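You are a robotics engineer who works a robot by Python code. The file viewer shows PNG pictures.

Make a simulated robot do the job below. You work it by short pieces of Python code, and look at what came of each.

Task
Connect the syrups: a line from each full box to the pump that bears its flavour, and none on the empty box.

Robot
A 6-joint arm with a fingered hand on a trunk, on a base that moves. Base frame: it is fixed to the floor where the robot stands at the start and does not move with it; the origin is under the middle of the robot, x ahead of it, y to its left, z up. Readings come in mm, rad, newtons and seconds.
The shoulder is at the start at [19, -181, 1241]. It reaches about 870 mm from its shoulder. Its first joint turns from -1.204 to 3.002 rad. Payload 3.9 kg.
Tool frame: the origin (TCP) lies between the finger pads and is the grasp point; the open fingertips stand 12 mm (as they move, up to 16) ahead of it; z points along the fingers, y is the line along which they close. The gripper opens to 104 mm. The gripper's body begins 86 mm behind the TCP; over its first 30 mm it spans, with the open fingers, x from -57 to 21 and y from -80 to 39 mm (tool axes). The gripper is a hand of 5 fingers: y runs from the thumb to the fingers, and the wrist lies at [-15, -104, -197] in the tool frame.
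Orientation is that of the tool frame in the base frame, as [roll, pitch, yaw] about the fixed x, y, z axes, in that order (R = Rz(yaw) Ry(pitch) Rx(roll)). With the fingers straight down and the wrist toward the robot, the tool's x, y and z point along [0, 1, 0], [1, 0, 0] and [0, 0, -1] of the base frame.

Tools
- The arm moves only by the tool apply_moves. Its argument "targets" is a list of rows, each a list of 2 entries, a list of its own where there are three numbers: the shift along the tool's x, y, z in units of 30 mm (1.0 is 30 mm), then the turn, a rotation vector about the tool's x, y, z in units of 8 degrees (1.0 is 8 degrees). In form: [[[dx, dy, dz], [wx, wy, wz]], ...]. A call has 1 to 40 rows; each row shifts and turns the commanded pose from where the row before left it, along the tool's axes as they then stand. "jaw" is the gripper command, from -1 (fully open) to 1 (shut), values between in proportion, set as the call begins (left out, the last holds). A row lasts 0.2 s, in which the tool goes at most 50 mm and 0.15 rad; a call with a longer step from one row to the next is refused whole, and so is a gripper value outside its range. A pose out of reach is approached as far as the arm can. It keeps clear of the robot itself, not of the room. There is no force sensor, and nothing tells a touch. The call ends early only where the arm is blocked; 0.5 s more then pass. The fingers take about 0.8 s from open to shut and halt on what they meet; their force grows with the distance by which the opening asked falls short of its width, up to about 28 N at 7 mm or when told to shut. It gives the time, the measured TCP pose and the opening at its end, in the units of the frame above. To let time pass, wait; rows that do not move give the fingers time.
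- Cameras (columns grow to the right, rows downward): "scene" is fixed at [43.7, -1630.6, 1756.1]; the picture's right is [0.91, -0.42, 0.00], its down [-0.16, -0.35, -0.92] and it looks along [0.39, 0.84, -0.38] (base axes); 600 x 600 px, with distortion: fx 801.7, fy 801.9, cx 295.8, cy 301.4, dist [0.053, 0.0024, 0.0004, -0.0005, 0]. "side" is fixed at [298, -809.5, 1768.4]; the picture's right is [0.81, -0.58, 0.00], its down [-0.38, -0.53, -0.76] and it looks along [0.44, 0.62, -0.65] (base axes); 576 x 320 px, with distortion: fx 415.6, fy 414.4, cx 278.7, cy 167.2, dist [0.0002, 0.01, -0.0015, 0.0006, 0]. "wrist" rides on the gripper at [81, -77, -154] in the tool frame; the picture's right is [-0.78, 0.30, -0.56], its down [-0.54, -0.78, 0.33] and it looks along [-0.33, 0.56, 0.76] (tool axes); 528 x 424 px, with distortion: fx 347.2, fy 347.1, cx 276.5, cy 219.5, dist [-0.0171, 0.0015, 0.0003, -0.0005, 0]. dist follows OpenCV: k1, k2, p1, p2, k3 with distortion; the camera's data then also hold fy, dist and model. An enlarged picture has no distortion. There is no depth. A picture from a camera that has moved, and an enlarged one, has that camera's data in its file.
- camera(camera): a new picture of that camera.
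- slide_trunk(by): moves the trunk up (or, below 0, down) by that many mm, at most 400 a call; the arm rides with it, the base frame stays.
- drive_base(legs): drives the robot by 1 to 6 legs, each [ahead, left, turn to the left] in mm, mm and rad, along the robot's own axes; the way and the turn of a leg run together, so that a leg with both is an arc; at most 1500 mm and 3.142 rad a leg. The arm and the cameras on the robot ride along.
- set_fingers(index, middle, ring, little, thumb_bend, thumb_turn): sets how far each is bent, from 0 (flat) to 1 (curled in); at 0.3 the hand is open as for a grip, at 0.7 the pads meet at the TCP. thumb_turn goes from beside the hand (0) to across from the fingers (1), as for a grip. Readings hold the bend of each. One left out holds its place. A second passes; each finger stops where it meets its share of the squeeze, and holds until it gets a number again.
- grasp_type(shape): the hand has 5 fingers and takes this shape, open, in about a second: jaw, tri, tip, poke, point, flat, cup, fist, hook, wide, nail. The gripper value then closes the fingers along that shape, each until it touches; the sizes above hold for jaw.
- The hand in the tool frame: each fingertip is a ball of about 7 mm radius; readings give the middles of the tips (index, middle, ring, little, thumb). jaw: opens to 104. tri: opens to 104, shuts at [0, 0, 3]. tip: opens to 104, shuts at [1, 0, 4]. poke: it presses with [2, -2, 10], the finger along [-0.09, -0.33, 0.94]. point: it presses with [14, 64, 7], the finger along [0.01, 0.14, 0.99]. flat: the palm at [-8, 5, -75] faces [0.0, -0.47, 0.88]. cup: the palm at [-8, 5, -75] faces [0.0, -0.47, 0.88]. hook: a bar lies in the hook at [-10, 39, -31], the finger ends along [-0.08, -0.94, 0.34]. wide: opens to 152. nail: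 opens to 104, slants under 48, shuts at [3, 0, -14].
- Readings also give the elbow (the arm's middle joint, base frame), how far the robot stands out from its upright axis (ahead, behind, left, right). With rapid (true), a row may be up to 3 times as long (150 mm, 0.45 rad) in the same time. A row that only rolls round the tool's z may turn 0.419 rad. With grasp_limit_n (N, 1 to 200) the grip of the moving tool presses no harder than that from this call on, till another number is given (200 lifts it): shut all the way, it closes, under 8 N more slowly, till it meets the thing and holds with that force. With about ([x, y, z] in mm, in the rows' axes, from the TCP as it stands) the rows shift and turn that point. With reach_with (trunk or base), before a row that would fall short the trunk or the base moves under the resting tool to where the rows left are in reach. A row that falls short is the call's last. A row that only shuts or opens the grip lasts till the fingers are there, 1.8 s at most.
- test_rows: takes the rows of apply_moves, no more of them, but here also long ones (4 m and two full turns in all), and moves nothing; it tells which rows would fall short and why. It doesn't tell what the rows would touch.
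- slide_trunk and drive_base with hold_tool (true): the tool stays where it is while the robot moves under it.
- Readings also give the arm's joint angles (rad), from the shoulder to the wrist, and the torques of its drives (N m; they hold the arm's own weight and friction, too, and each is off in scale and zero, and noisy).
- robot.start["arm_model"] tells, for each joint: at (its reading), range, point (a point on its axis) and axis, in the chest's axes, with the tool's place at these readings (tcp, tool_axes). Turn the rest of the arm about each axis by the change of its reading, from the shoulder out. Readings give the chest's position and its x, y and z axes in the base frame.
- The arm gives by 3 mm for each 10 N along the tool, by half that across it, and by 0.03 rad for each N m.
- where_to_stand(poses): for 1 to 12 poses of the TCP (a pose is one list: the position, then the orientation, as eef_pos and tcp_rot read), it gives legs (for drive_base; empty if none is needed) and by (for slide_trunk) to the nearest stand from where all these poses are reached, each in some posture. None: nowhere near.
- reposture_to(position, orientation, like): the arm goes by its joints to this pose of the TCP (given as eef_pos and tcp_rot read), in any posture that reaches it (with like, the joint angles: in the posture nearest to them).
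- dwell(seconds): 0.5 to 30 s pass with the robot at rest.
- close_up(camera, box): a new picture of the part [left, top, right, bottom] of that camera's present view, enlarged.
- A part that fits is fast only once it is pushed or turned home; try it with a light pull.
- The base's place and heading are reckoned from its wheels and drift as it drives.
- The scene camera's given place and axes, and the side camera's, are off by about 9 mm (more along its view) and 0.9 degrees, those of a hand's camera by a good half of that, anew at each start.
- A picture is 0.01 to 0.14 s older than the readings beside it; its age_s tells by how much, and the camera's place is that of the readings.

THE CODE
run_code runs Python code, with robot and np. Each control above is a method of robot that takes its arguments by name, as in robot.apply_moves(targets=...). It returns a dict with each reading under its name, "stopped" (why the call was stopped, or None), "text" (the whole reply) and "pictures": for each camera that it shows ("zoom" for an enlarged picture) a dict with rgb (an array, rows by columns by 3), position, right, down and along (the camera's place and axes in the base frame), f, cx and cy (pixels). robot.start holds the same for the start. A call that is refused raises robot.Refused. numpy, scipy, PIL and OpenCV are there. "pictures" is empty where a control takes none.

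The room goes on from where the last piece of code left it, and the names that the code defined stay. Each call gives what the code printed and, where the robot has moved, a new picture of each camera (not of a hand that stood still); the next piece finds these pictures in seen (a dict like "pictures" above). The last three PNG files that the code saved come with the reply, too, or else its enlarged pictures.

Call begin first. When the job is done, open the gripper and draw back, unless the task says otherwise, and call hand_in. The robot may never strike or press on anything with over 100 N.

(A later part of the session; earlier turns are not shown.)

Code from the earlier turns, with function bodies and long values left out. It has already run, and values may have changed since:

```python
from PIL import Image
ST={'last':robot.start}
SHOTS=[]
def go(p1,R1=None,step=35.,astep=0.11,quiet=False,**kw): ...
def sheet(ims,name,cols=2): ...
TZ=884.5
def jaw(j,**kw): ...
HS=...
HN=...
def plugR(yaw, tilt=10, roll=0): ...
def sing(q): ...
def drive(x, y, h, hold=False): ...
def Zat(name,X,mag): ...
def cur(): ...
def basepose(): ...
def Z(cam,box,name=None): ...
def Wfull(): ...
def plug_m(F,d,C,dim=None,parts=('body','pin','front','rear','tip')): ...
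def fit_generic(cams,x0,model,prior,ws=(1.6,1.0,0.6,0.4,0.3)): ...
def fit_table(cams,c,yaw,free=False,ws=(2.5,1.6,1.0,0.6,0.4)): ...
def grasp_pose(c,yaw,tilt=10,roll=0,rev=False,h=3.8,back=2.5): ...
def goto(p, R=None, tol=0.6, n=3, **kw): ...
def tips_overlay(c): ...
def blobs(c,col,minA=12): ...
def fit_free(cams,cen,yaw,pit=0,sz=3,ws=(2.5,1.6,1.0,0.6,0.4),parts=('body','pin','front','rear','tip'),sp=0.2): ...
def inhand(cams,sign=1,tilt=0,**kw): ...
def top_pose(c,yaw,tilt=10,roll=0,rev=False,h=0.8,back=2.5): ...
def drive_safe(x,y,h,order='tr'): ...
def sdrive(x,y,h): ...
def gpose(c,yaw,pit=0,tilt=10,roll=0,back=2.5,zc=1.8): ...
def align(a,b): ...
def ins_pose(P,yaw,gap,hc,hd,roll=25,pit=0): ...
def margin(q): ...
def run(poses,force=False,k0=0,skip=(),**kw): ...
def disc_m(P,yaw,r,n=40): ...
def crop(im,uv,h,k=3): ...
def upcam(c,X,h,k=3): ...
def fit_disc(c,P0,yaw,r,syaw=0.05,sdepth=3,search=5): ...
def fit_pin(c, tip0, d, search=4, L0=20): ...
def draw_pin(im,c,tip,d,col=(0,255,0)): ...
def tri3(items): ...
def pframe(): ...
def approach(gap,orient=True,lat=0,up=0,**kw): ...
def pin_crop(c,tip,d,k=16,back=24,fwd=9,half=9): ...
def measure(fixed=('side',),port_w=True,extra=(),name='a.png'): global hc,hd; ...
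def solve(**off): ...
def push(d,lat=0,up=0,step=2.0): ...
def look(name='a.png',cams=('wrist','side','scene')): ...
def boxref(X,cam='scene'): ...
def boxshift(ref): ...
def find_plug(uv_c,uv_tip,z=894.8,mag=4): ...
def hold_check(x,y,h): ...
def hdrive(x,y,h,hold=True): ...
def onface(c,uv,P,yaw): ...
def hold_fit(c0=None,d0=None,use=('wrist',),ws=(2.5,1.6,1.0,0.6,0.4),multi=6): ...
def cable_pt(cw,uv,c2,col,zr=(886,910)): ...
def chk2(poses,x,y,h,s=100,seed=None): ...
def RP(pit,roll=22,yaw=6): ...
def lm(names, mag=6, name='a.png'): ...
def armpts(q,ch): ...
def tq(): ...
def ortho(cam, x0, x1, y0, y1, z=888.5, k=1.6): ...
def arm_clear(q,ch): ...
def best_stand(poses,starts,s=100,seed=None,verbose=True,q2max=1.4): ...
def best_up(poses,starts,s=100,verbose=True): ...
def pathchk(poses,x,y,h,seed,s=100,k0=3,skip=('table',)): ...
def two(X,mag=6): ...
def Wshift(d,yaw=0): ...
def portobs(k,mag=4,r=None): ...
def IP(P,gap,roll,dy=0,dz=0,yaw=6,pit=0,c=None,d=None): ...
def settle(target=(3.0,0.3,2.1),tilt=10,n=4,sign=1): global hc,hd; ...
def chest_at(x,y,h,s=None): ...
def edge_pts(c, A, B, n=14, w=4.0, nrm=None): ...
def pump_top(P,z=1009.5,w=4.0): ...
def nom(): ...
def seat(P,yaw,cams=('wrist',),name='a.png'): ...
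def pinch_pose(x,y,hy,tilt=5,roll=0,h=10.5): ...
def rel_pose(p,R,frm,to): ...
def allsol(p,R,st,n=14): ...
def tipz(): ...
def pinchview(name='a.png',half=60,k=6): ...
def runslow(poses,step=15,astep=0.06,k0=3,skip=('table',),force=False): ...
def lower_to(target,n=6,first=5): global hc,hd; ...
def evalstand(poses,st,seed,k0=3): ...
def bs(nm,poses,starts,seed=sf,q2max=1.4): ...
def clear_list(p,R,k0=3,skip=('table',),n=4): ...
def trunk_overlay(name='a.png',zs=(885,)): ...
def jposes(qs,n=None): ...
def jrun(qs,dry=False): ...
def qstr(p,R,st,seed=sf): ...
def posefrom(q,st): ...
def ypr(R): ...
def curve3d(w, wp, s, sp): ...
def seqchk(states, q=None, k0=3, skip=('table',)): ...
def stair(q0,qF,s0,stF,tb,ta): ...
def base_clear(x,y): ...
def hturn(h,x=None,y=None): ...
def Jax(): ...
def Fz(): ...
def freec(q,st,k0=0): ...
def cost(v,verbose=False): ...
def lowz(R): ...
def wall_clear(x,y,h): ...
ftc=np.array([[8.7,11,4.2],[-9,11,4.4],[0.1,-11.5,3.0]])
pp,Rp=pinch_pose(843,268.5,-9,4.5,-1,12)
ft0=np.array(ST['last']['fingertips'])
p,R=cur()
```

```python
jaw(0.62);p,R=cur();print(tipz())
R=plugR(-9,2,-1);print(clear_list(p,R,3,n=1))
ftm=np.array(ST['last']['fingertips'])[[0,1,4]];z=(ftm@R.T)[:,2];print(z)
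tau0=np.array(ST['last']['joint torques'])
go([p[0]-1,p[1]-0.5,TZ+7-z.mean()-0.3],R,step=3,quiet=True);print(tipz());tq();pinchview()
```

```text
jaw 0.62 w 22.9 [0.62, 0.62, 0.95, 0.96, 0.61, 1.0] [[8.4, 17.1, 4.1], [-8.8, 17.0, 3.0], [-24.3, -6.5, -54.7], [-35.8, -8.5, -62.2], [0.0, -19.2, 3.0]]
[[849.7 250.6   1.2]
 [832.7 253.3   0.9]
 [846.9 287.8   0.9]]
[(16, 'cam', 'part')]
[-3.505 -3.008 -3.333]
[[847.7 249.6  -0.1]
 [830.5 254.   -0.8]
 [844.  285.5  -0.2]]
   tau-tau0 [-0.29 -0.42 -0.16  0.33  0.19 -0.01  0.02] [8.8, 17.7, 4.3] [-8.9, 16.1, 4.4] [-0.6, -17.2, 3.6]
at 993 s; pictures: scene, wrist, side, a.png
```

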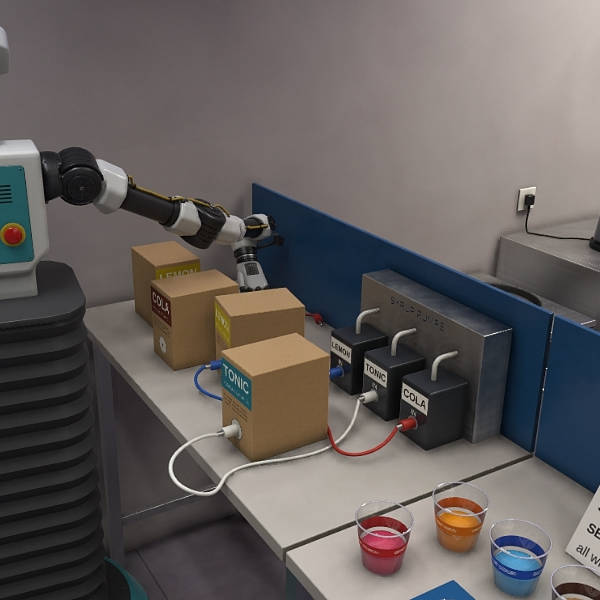

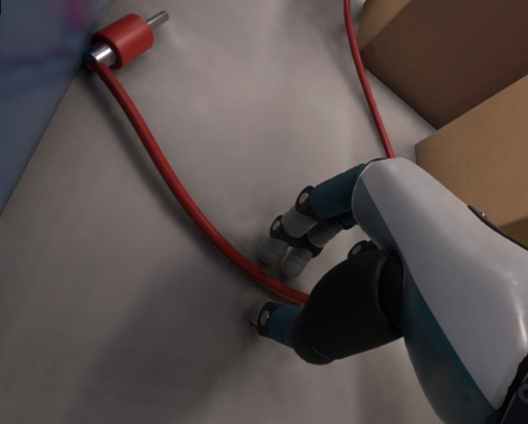

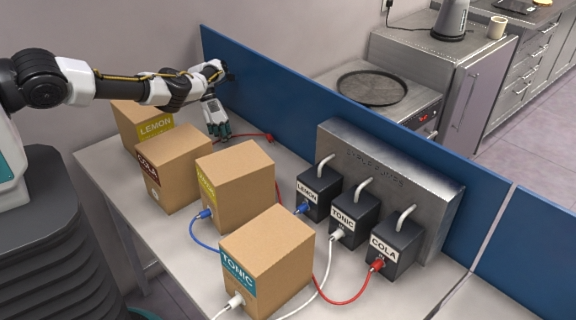

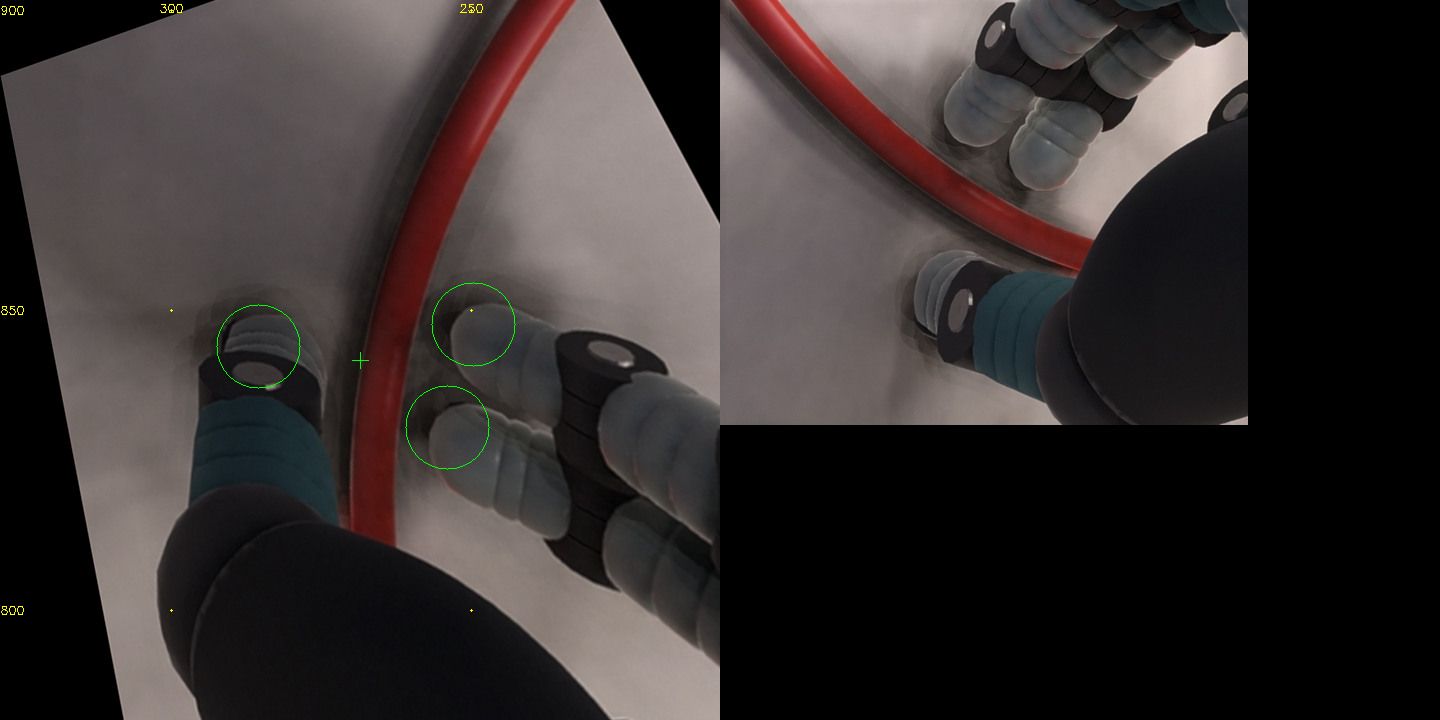

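```python
jaw(1.0,grasp_limit_n=12);print(tipz());tq();pinchview()
```

```text
jaw 1.0 w 0.1 [0.68, 0.69, 0.95, 0.96, 0.7, 1.0] [[9.5, 3.7, 5.3], [-7.7, 6.2, 4.7], [-24.6, -6.7, -55.9], [-35.8, -8.5, -62.2], [1.0, -10.1, 4.9]]
[[849.9 262.5   1.7]
 [832.5 262.8   1.7]
 [843.7 277.5   1.6]]
   tau-tau0 [-0.17 -2.11  0.04  0.2   0.11 -0.74  0.01] [9.5, 3.7, 5.3] [-7.7, 6.2, 4.7] [1.0, -10.1, 4.9]
at 995 s; pictures: scene, wrist, side, a.png
```

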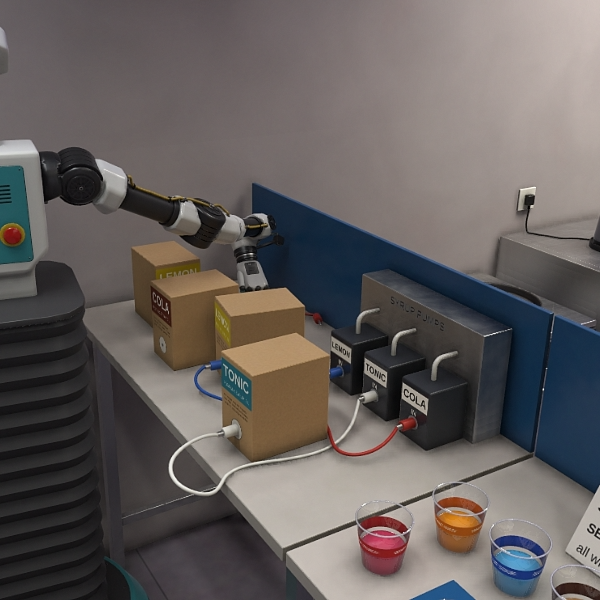

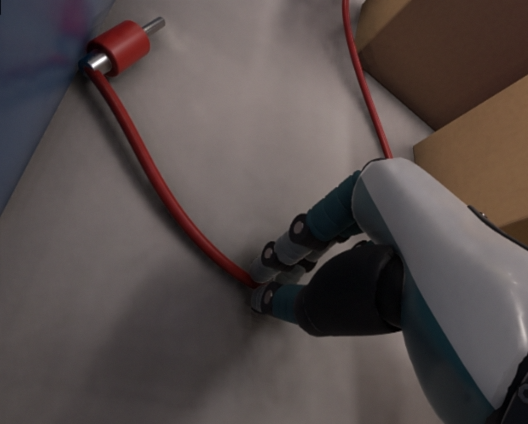

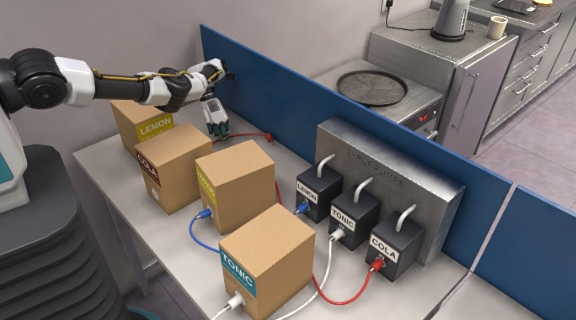

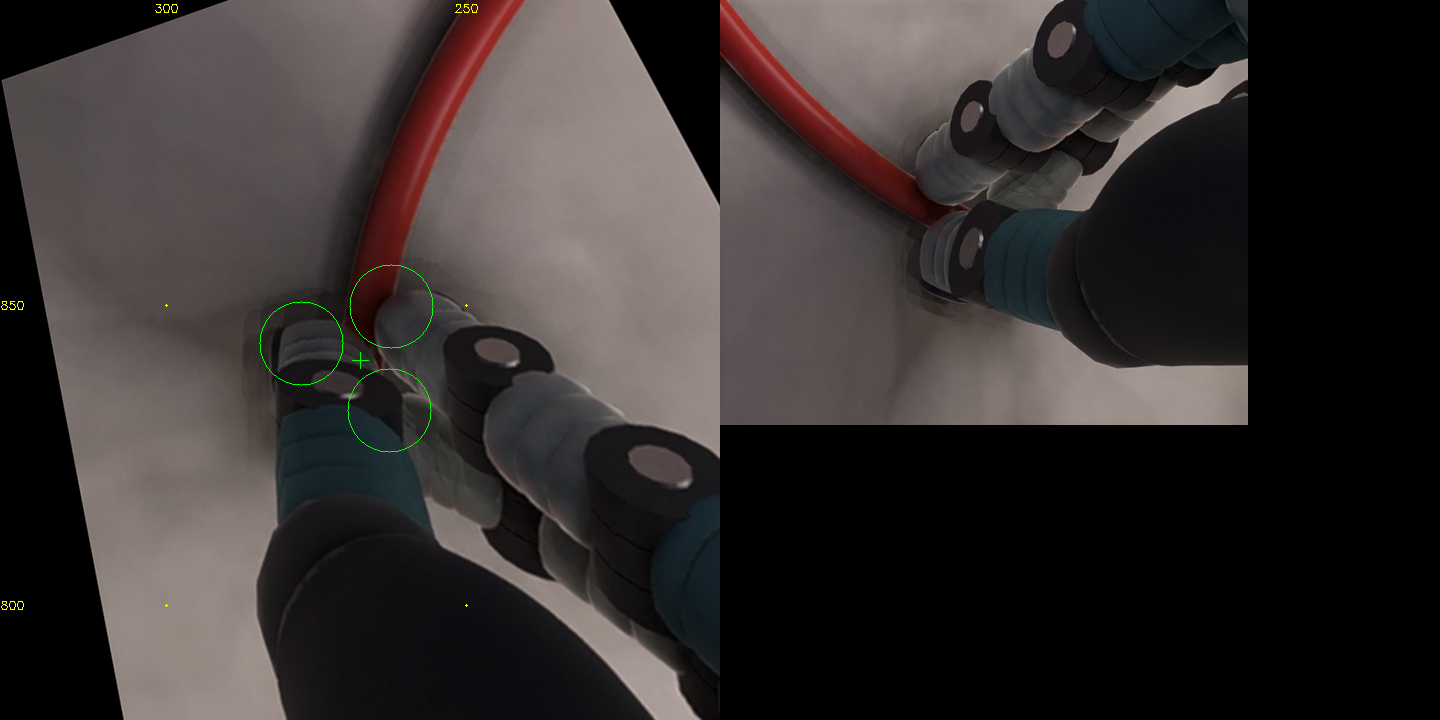

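```python
last=None
for s in SHOTS:
    r=s['r']
    if r['grip_width']<9 and r['time']<950:
        print(r['time'],r['grip_width'],r.get('shape'),np.round(s['p']),ypr(s['R']),r['fingertips'][0],r['fingertips'][1],r['fingertips'][4])
```

```text
at 995 s; pictures: none, as the robot has not moved
```

```python
print(len(SHOTS),SHOTS[0]['r']['time'])
for s in SHOTS:
    r=s['r']
    if r['grip_width']<13.0 and r['time']<950:
        print(r['time'],r['grip_width'],r.get('shape'),np.round(s['p']),ypr(s['R']),r['fingertips'][0],r['fingertips'][1],r['fingertips'][4])
```

```text
18 0.0
at 995 s; pictures: none, as the robot has not moved
```

```python
p,R=cur()
runslow([(p+[-5,3,4],R),(p+[-20,12,8],plugR(-5,3,2))],step=6);tq();pinchview()
```

```text
at [822.  279.3 903.2] err [ 1.1 -0.5 -2.9] w 0.1 [0.079, 1.105, 0.0, 0.897, -2.37, 1.838, -0.578] None
   tau-tau0 [-0.33 -0.48 -0.13 -0.66  0.05  0.05  0.  ] [7.4, 4.8, 4.1] [-6.9, 5.3, 4.5] [2.1, -7.8, 5.0]
at 996 s; pictures: scene, wrist, side, a.png
```

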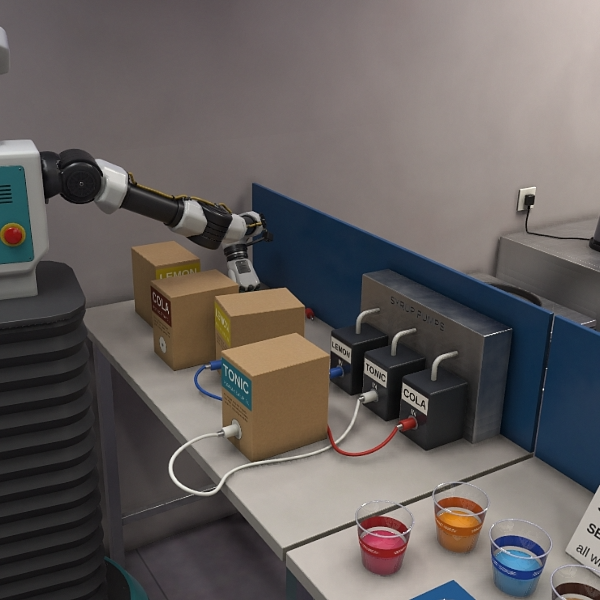

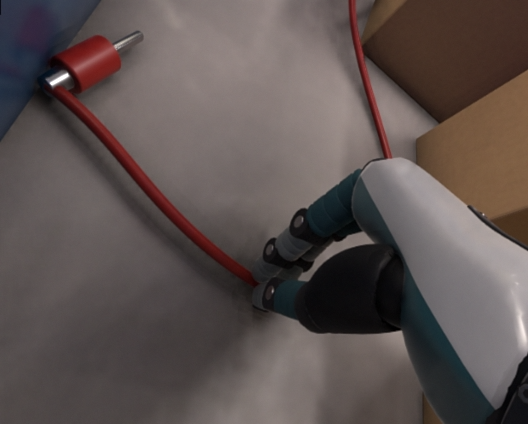

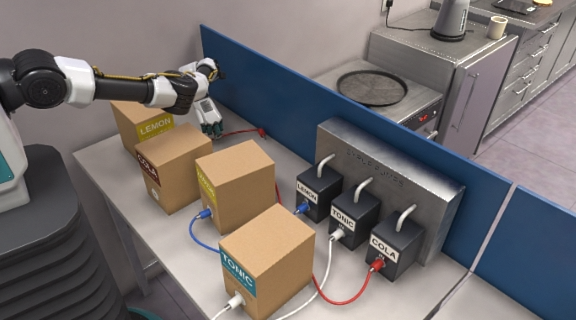

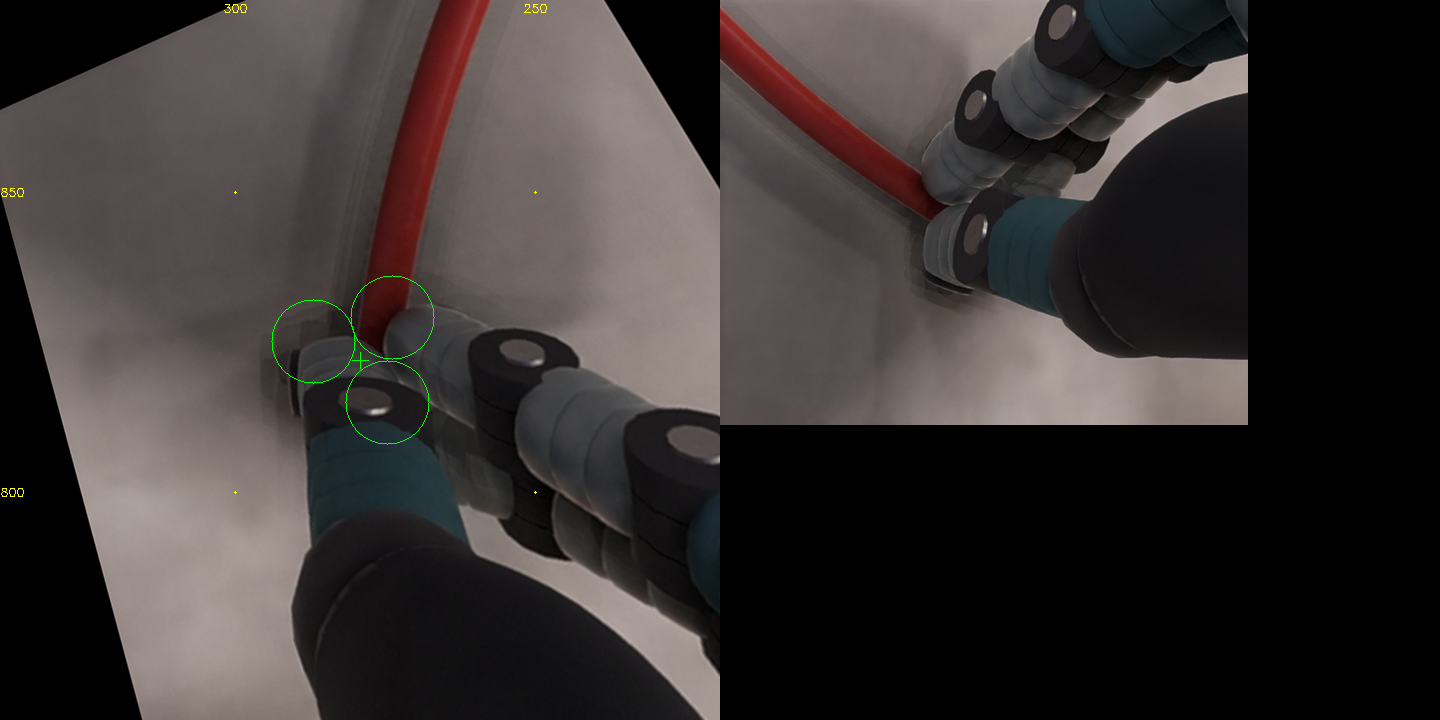

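```python
b=basepose()
SW=[pinch_pose(795,305,12,2,10,22),pinch_pose(775,335,35,0,18,30),pinch_pose(778,360,58,-3,20,30),pinch_pose(795,375,78,-4,16,24),pinch_pose(835,380,92,-4,10,16)]
seqchk([(p,R,b) for p,R in SW]);print(ST['last']['grip_width'])
```

```text
[795. 305. 906.] [165.06 120.77   1.5 ] e 0.0 m 0.19 sg 56 b 73 [-0.17  1.22  1.16 -2.14  1.63 -0.63] (46.9, 'wrist', 'far') (56.0, 'el', 'cola')
[775. 335. 914.] [165.06 120.77   1.5 ] e 0.0 m 0.40 sg 40 b 73 [-0.36  1.35  1.29 -1.96  1.37 -0.9 ] (39.6, 'wrist', 'far') (82.0, 'el', 'cola')
[778. 360. 914.] [165.06 120.77   1.5 ] e 0.0 m 0.64 sg 42 b 73 [-0.21  1.27  1.23 -2.08  1.37 -1.38] (40.6, 'wrist', 'far') (94.8, 'el', 'cola')
[795. 375. 908.] [165.06 120.77   1.5 ] e 0.0 m 0.60 sg 54 b 73 [-0.11  1.2   1.2  -2.26  1.33 -1.73] (45.3, 'wrist', 'far') (78.0, 'el', 'cola')
[835. 380. 900.] [165.06 120.77   1.5 ] e 0.0 m 0.50 sg 64 b 73 [-0.08  1.18  1.12 -2.37  1.17 -1.98] (46.0, 'wrist', 'far') (71.3, 'el', 'cola')
0.1
at 996 s; pictures: none, as the robot has not moved
```

```python
runslow(SW[:3],step=12,astep=0.1);tq()
c1=Zat('side',[880,380,890],3)
sheet([Wfull()['rgb'],c1['rgb']],'a.png')
```

```text
at [777.8 359.8 914.4] err [-0.2 -0.2 -0.1] w 0.1 [-0.23, 1.285, 0.0, 1.244, -2.059, 1.358, -1.363] None
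   tau-tau0 [-1.42 -0.28 -0.11 -1.13  0.38 -0.53  0.1 ] [7.4, 4.8, 4.1] [-6.9, 5.3, 4.5] [2.4, -8.4, 4.8]
at 999 s; pictures: scene, wrist, side, a.png
```

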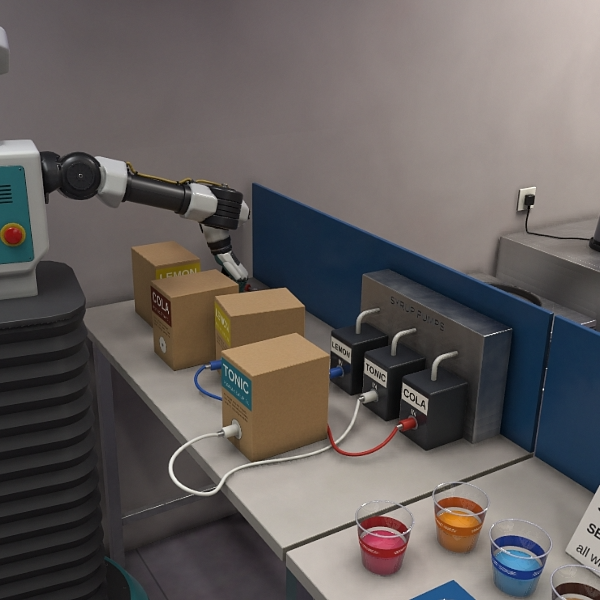

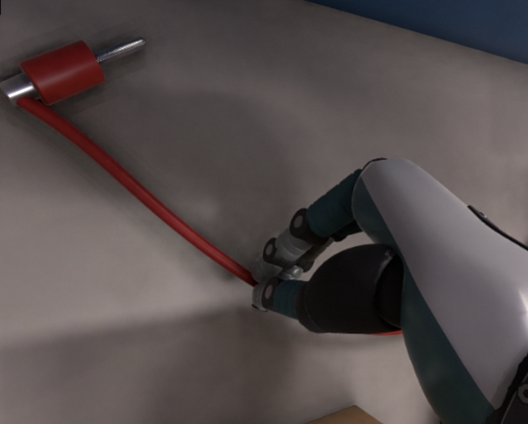

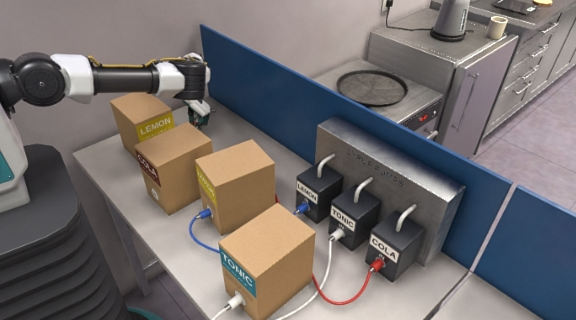

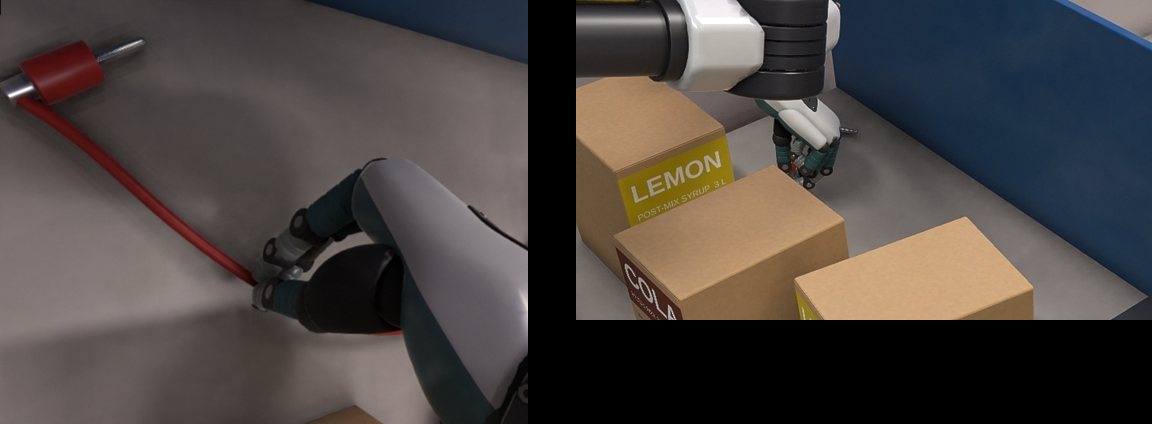

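```python
Image.fromarray(ortho(Wfull(),680,1000,250,620,892,1.8)).save('a.png')
for c,yaw in (((860,470),90),((860,500),90),((860,520),100),((850,500),110),((870,450),70),((870,470),60)):
    p,R=gpose([c[0],c[1],TZ+10.3],yaw,0,10,0,3)
    print(c,yaw,clear_list(p,R,3,n=3),[qstr(p,R,st) for st in ((165,130,1.6),(165,150,1.68))])
print(HN[:8],HS[:8].round())
```

```text
(860, 470) 90 [(40, 'wrist', 'far'), (42, 'cam', 'wall'), (44, 'pipI', 'part')] ['[-0.15  1.19  1.08 -2.49  0.92 -1.64] cl  78 sg 70 m0.37', '[-0.63  1.44  1.14 -2.24  0.7  -1.34] cl 111 sg 37 m0.52']
(860, 500) 90 [(12, 'cam', 'wall'), (41, 'pipI', 'part'), (43, 'wrist', 'far')] ['[ 0.03  1.1   0.99 -2.59  0.96 -1.75] cl  51 sg 74 m0.27', '[-0.35  1.3   1.07 -2.36  0.83 -1.52] cl  96 sg 57 m0.50']
(860, 520) 100 [(5, 'cam', 'wall'), (36, 'pipM', 'part'), (54, 'wrist', 'far')] ['[ 0.08  1.08  0.91 -2.52  0.84 -2.01] cl  46 sg 69 m0.35', '[-0.29  1.26  1.   -2.3   0.71 -1.79] cl  89 sg 56 m0.57']
(850, 500) 110 [(39, 'cam', 'wall'), (47, 'pipM', 'part'), (53, 'wrist', 'far')] ['[-0.13  1.17  0.99 -2.29  0.68 -2.13] cl  70 sg 59 m0.57', '[-0.6   1.4   1.06 -2.08  0.46 -1.83] cl 100 sg 36 m0.55']
(870, 450) 70 [(38, 'pipI', 'part'), (40, 'wrist', 'far'), (41, 'cam', 'wall')] ['[-0.04  1.14  1.05 -2.62  1.17 -1.4 ] cl  62 sg 73 m0.24', '[-0.45  1.35  1.1  -2.32  1.01 -1.17] cl 107 sg 49 m0.54']
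(870, 470) 60 [(14, 'cam', 'wall'), (39, 'pipI', 'part'), (45, 'wrist', 'far')] ['[ 0.19  1.03  0.93 -2.8   1.31 -1.37] cl  34 sg 72 m0.06', '[-0.14  1.2   1.   -2.52  1.23 -1.2 ] cl  72 sg 63 m0.35']
['ti', 'tm', 'tt', 'pipI', 'pipM', 'mcpI', 'pipR', 'pipL'] [[  9.  17.   3.   7.]
 [ -9.  17.   3.   7.]
 [  0. -17.   3.   7.]
 [ 14.  45. -22.   9.]
 [ -8.  47. -22.   9.]
 [ 13.  32. -62.  12.]
 [-26.  35. -25.   9.]
 [-42.  25. -35.   8.]]
at 999 s; pictures: a.png
```

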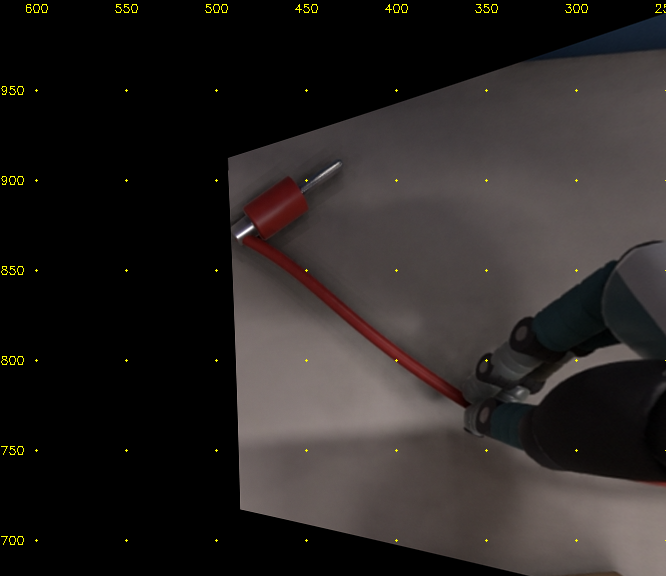

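```python
b=basepose()
S2=[pinch_pose(810,345,72,-4,14,22),pinch_pose(858,335,86,-6,4,15)]
seqchk([(p,R,b) for p,R in S2])
if runslow(S2,step=10,astep=0.08):
    tq();b=basepose()
    if drive_safe(b[0]+8,b[1]-70,b[2]): drive(b[0]+8,b[1]-70,b[2])
    tq();print(cur()[0],tipz())
c1=Zat('side',[850,250,890],2.5)
sheet([ortho(Wfull(),680,1000,150,600,892,1.4),c1['rgb']],'a.png')
```

```text
[810. 345. 906.] [165.06 120.77   1.5 ] e 0.0 m 0.65 sg 52 b 73 [-0.24  1.28  1.2  -2.18  1.28 -1.6 ] (48.4, 'wrist', 'far') (95.7, 'el', 'cola')
[858. 335. 900.] [165.06 120.77   1.5 ] e 0.0 m 0.48 sg 54 b 73 [-0.25  1.27  1.17 -2.38  1.14 -1.77] (47.4, 'wrist', 'far') (90.6, 'el', 'cola')
at [858.4 334.4 900.5] err [ 0.4 -0.6  1. ] w 0.1 [-0.265, 1.279, 0.0, 1.194, -2.377, 1.152, -1.747] None
   tau-tau0 [-1.43 -0.98 -0.04 -2.07 -0.22 -0.45 -0.02] [7.7, 1.8, 3.9] [-9.5, 1.9, 4.1] [-0.5, -0.5, 3.5]
drive check [(3.8, 'ti', 'table'), (96.3, 'el', 'cola')] 73
   tau-tau0 [-1.43 -0.98 -0.04 -2.07 -0.22 -0.45 -0.02] [7.7, 1.8, 3.9] [-9.5, 1.9, 4.1] [-0.5, -0.5, 3.5]
[858.385 334.421 900.466] [[860.4 341.5   4.1]
 [859.3 324.4   5.8]
 [857.6 333.6   5.6]]
at 1002 s; pictures: scene, wrist, side, a.png
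```

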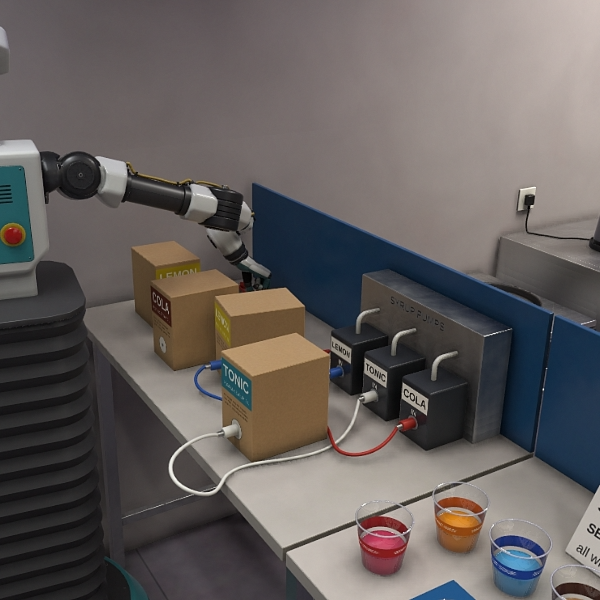

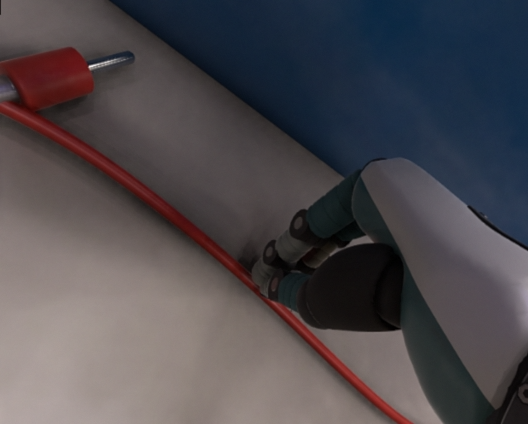

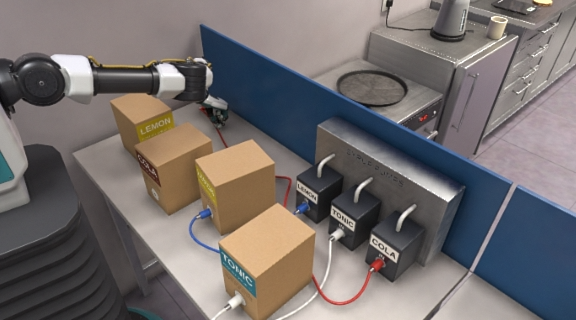

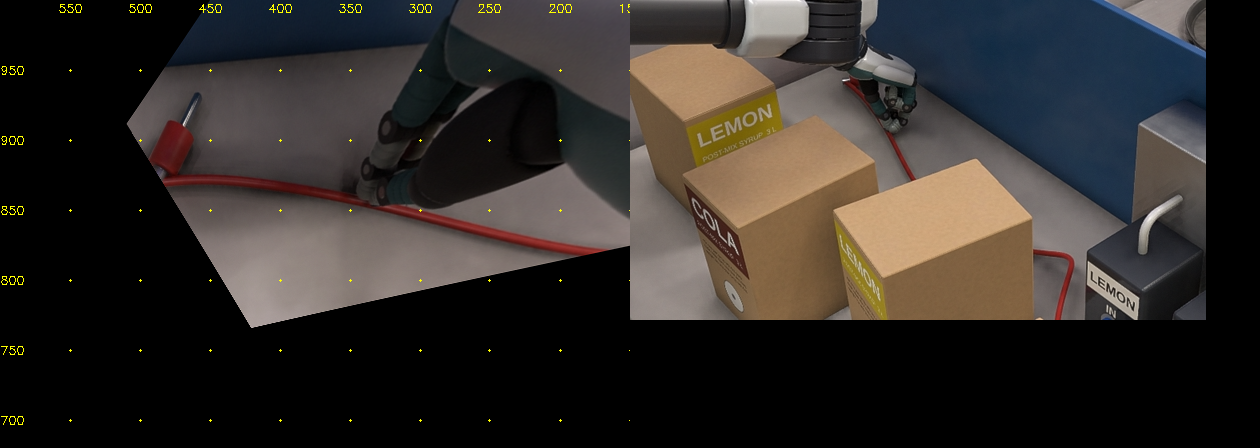

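```python
p,R=cur();runslow([(p+[0,0,25],R)],step=10);jaw(0.5)
b=basepose()
for st in ((160,100,1.41),(160,90,1.42),(150,100,1.42)):
    print(st,round(wall_clear(*st)),[qstr(*pinch_pose(x,y,hy,1,2,11),st) for x,y,hy in ((852,320,79),(845,220,82))])
print([clear_list(*pinch_pose(x,y,hy,1,2,11),3,n=1) for x,y,hy in ((852,320,79),(848,270,82),(845,220,82))])
c1=Zat('side',[830,-80,910],5);c2=Zat('scene',[830,-80,910],5)
sheet([c1['rgb'],c2['rgb'],ortho(Wfull(),740,1000,150,600,889,1.3)],'a.png',3)
```

```text
at [858.1 335.3 924.7] err [-0.3  0.9 -0.8] w 0.1 [-0.36, 1.389, 0.0, 1.237, -2.265, 1.133, -1.695] None
jaw 0.5 w 26.8 [0.6, 0.6, 0.95, 0.96, 0.6, 1.0] [[9.0, 20.2, 3.9], [-8.8, 19.8, 3.5], [-24.8, -7.2, -55.5], [-36.9, -8.0, -61.6], [-0.4, -20.8, 3.4]]
(160, 100, 1.41) 31 ['[-0.03  1.1   1.21 -2.62  1.23 -1.7 ] cl  45 sg 81 m0.24', '--']
(160, 90, 1.42) 43 ['[-0.    1.09  1.19 -2.63  1.24 -1.71] cl  43 sg 81 m0.23', '--']
(150, 100, 1.42) 32 ['[-0.03  1.11  1.16 -2.6   1.2  -1.72] cl  47 sg 78 m0.26', '--']
[[(27, 'wrist', 'far')], [(21, 'wrist', 'far')], [(19, 'wrist', 'cola')]]
at 1007 s; pictures: scene, wrist, side, a.png
```

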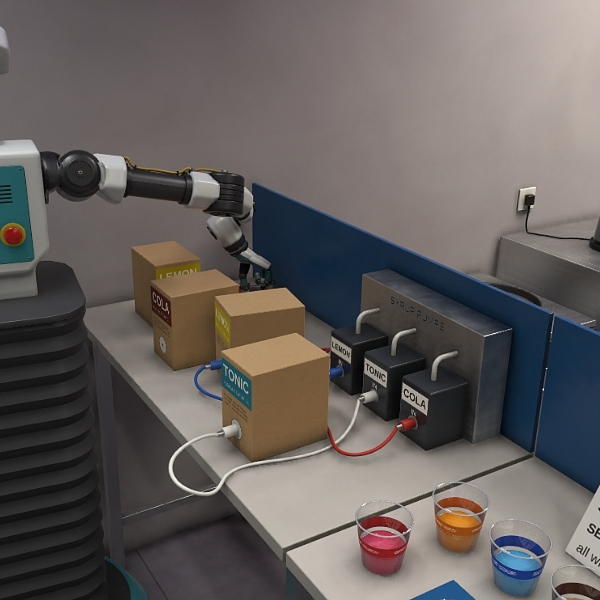

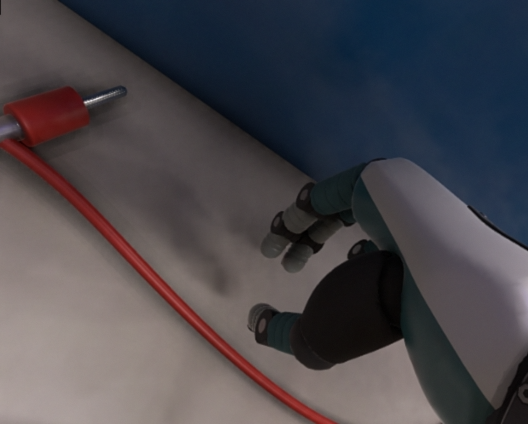

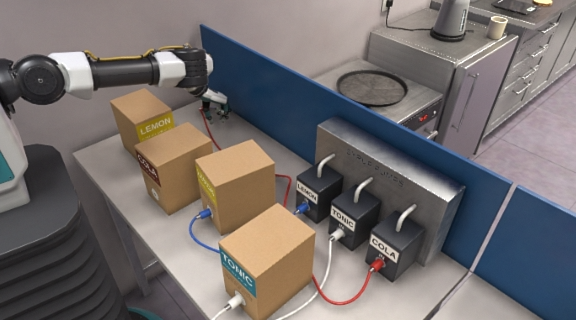

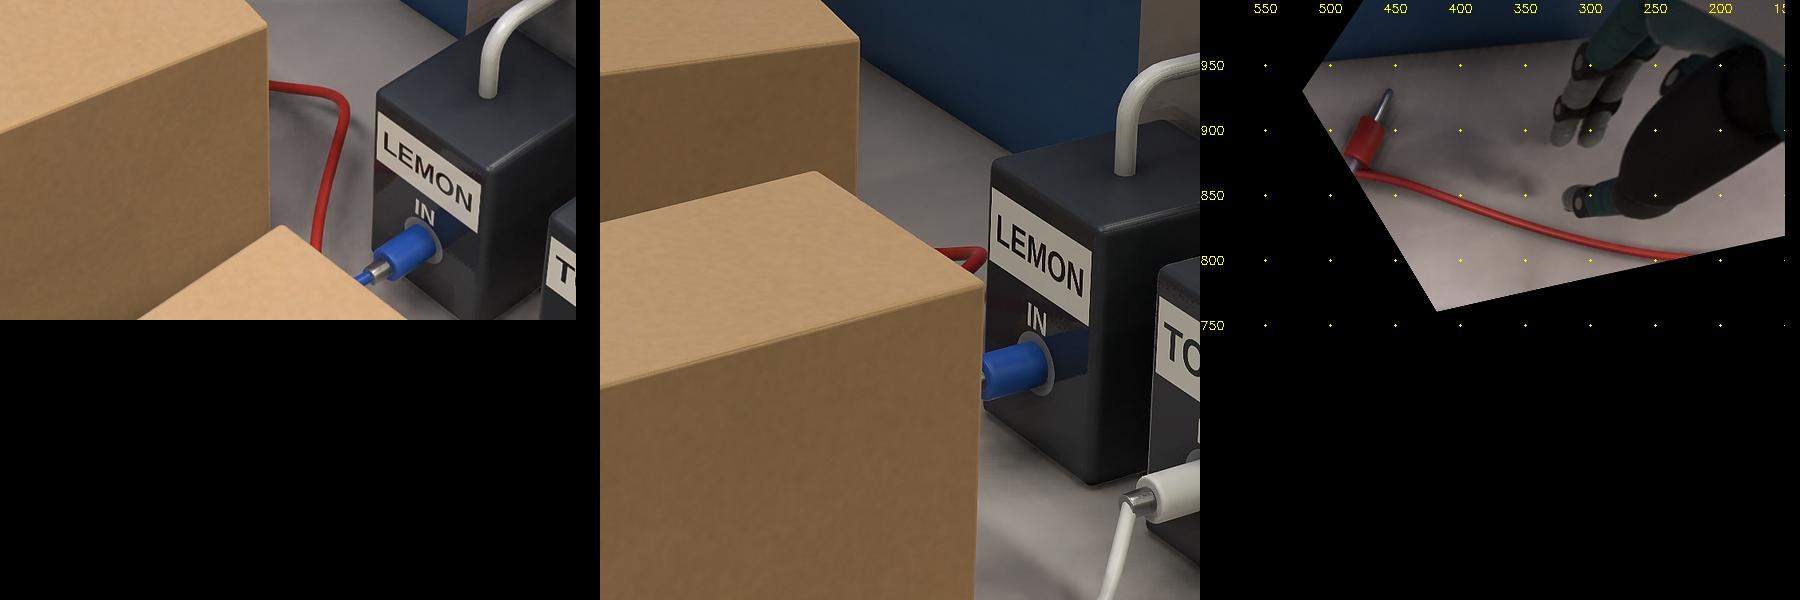

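```python
b=basepose()
for hy,tilt,roll in ((72,2,0),(75,2,2)):
    p,R=pinch_pose(848,405,hy,tilt,roll,11);print(clear_list(p,R,3,n=2),qstr(p,R,b),qstr(p,R,(165,125,1.56)))
if runslow([pinch_pose(850,385,76,0,3,36),pinch_pose(848,405,73,2,1,28)],step=12):
    hturn(1.55,165,122);print(wall_clear(*basepose()));print(tipz());pinchview()
```

```text
[(27, 'wrist', 'far'), (60, 'cam', 'wall')] [ 0.11  1.03  1.12 -2.76  1.36 -1.58] cl  39 sg 83 m0.10 [-0.06  1.14  1.14 -2.61  1.3  -1.48] cl  62 sg 74 m0.25
[(33, 'wrist', 'far'), (61, 'pipI', 'part')] [ 0.08  1.05  1.12 -2.69  1.31 -1.63] cl  43 sg 81 m0.17 [-0.09  1.16  1.14 -2.54  1.24 -1.53] cl  68 sg 71 m0.32
at [849.4 404.3 913. ] err [ 1.4 -0.7  0.5] w 26.8 [0.066, 1.086, 0.0, 1.176, -2.683, 1.375, -1.58] None
hold check err 0.0 marg 0.17 sing 71 base 73 (54.9, 'el', 'cola') [-0.05  1.17  1.16 -2.57  1.31 -1.52]
  base [164.98 120.37   1.55] tool [848.3 403.8 913.2] None
37.12949787862067
[[871.3 407.1  17.7]
 [865.7 390.2  17.5]
 [829.4 410.1  18.6]]
at 1010 s; pictures: scene, wrist, side, a.png
```

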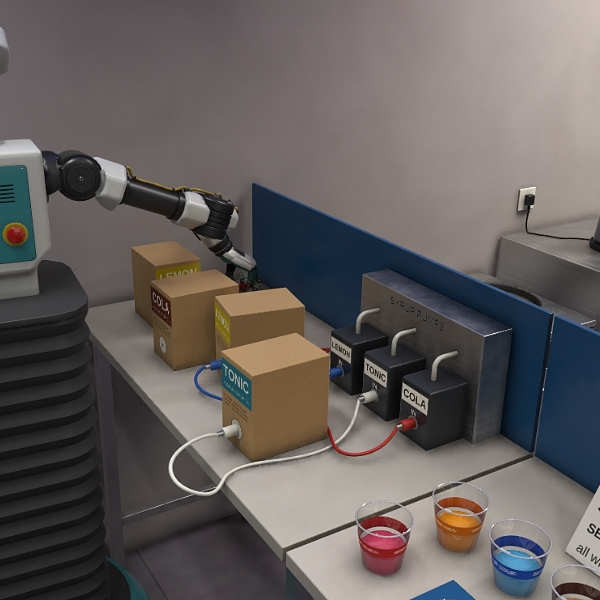

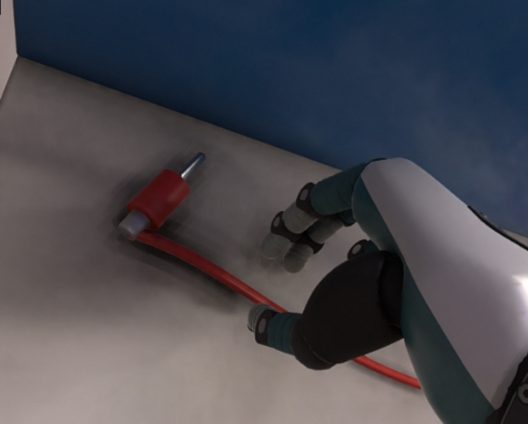

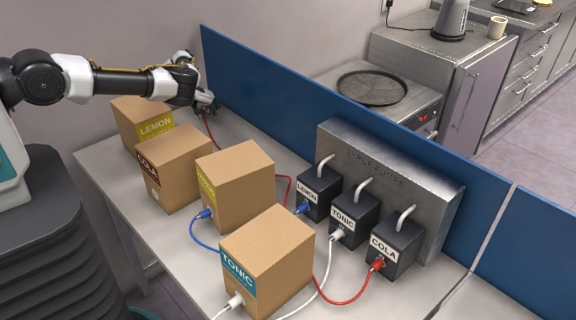

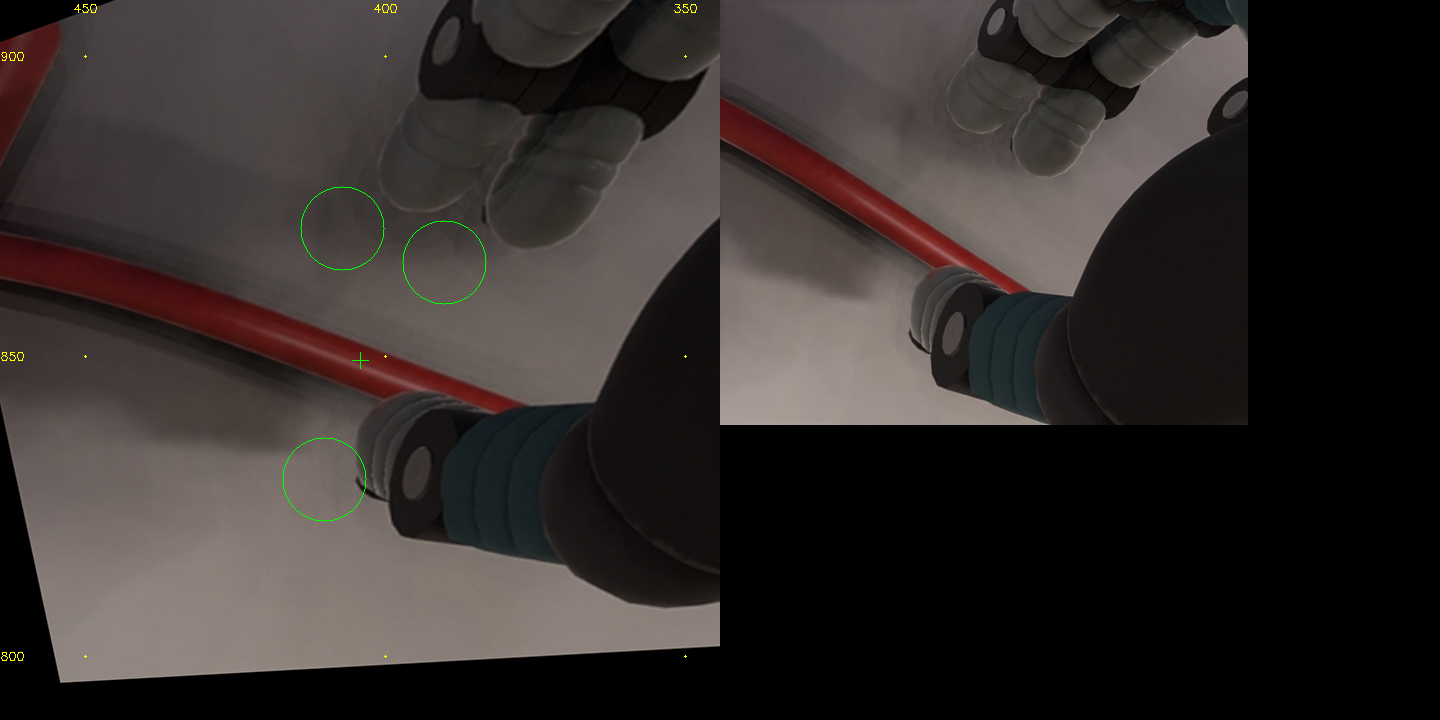

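```python
jaw(0.62);p,R=cur();R=plugR(72,1.5,0)
go([848.3,404.5,p[2]-tipz()[:,2].mean()+4],R,step=6,quiet=True);print(tipz()[:,2])
ft0=np.array(ST['last']['fingertips']);tau0=np.array(ST['last']['joint torques'])
for k in range(3):
    z=tipz()[:,2]
    if z.mean()<0.5 or np.abs(np.array(ST['last']['fingertips'])-ft0)[[0,1,4]].max()>0.8:break
    go(cur()[0]-[0,0,min(z.mean(),2.5)],R,step=3,quiet=True);print(tipz()[:,2]);tq()
jaw(1.0,grasp_limit_n=7);print(tipz());tq();pinchview()
```

```text
jaw 0.62 w 19.1 [0.66, 0.66, 0.97, 0.98, 0.64, 1.0] [[8.7, 12.7, 2.7], [-8.7, 13.9, 3.2], [-25.6, -6.7, -58.3], [-36.0, -7.9, -63.8], [1.2, -7.8, 1.1]]
[2.4 2.2 3.6]
[-0.4 -0.6  0.8]
   tau-tau0 [ 0.59  0.34  0.07  0.24  0.07  0.08 -0.05] [8.6, 17.5, 4.3] [-9.4, 16.5, 4.0] [0.0, -18.3, 2.9]
jaw 1.0 w 0.1 [0.68, 0.7, 0.95, 0.96, 0.7, 1.0] [[10.1, 4.1, 4.0], [-8.1, 4.3, 5.1], [-25.0, -7.7, -55.0], [-35.9, -7.9, -61.4], [1.2, -13.7, 4.0]]
[[856.3 411.8   0.4]
 [851.  394.4  -1.1]
 [836.7 408.8   0.2]]
   tau-tau0 [-0.01 -0.8   0.11  0.3   0.37  0.12 -0.08] [10.1, 4.1, 4.0] [-8.1, 4.3, 5.1] [1.2, -13.7, 4.0]
at 1014 s; pictures: scene, wrist, side, a.png
```

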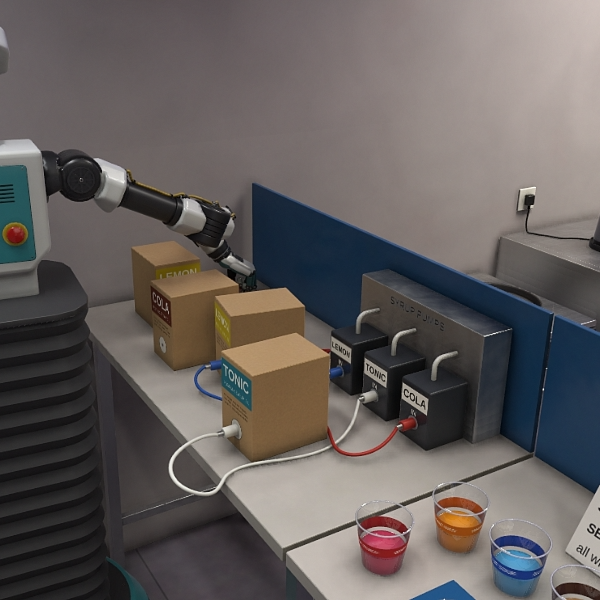

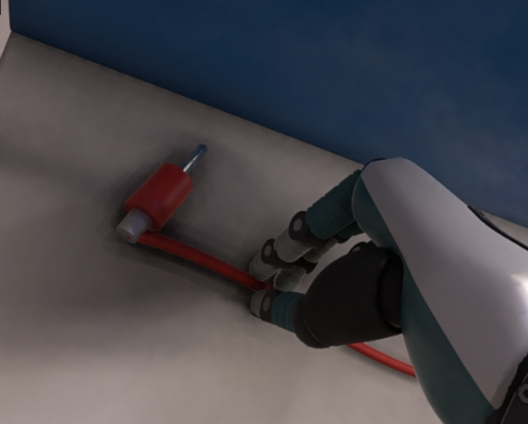

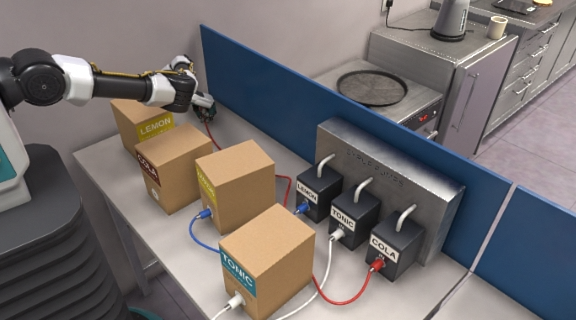

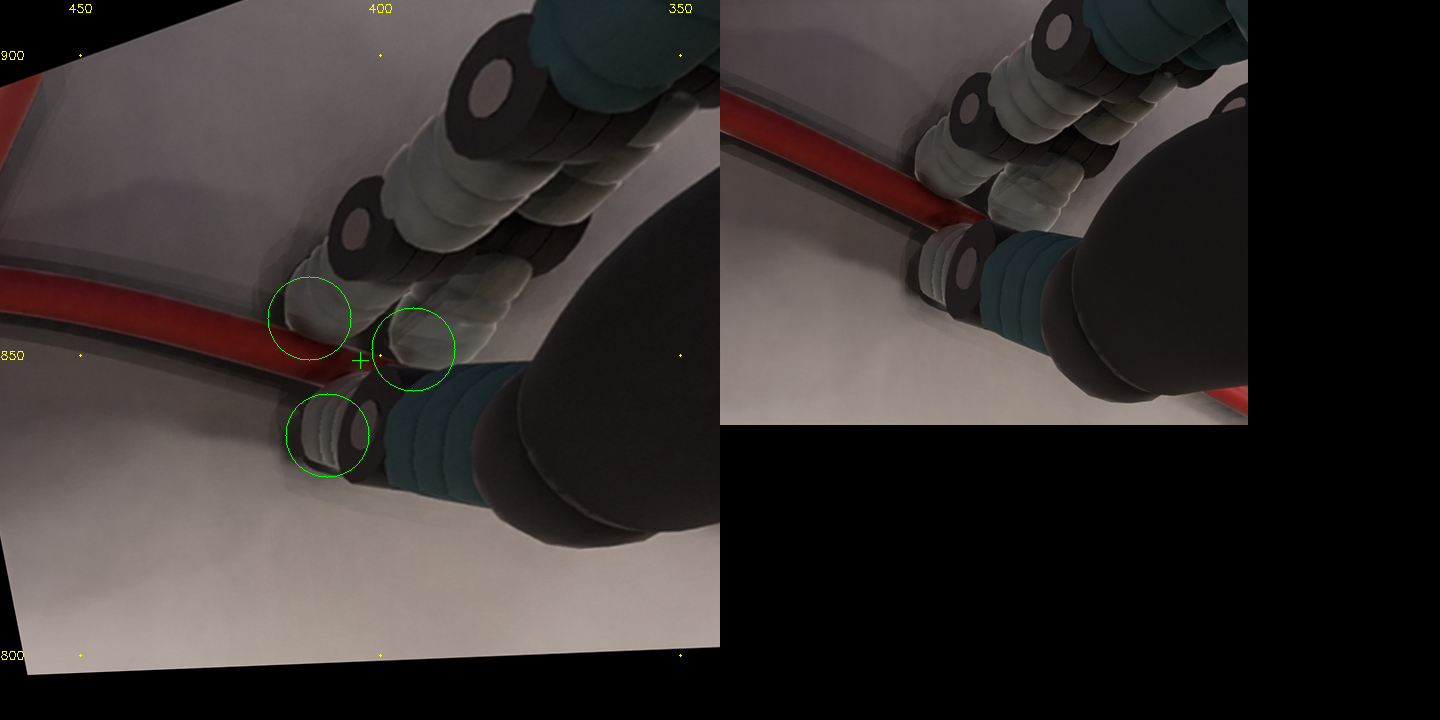

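```python
p,R=cur();b=basepose()
S3=[(p+[0,-5,1.8],R),(np.array([853,352,p[2]+1.8]),plugR(72,0,2))]
seqchk([(a,r_,b) for a,r_ in S3])
runslow(S3,step=7);tq();print(tipz())
c1=Zat('side',[830,150,890],2.2)
sheet([ortho(Wfull(),700,1000,200,600,892,1.4),c1['rgb']],'a.png')
```

```text
[849. 398. 897.] [164.66 124.12   1.55] e 0.0 m 0.22 sg 74 b 73 [-0.05  1.13  1.15 -2.62  1.31 -1.51] (29.1, 'wrist', 'far') (57.8, 'el', 'cola')
[853. 352. 897.] [164.66 124.12   1.55] e 0.0 m 0.27 sg 57 b 73 [-0.31  1.29  1.19 -2.38  1.19 -1.42] (30.0, 'wrist', 'far') (63.6, 'el', 'cola')
at [852.2 353.4 896.2] err [-0.8  1.4 -1.3] w 0.1 [-0.323, 1.295, 0.0, 1.216, -2.379, 1.203, -1.391] None
   tau-tau0 [-1.78  0.42  0.04 -1.5   0.15  0.13 -0.01] [9.4, 4.8, 4.7] [-7.8, 6.2, 4.9] [0.7, -12.8, 4.1]
[[859.5 360.9  -0.2]
 [855.5 344.1  -0.5]
 [840.1 358.1   1. ]]
at 1016 s; pictures: scene, wrist, side, a.png
```

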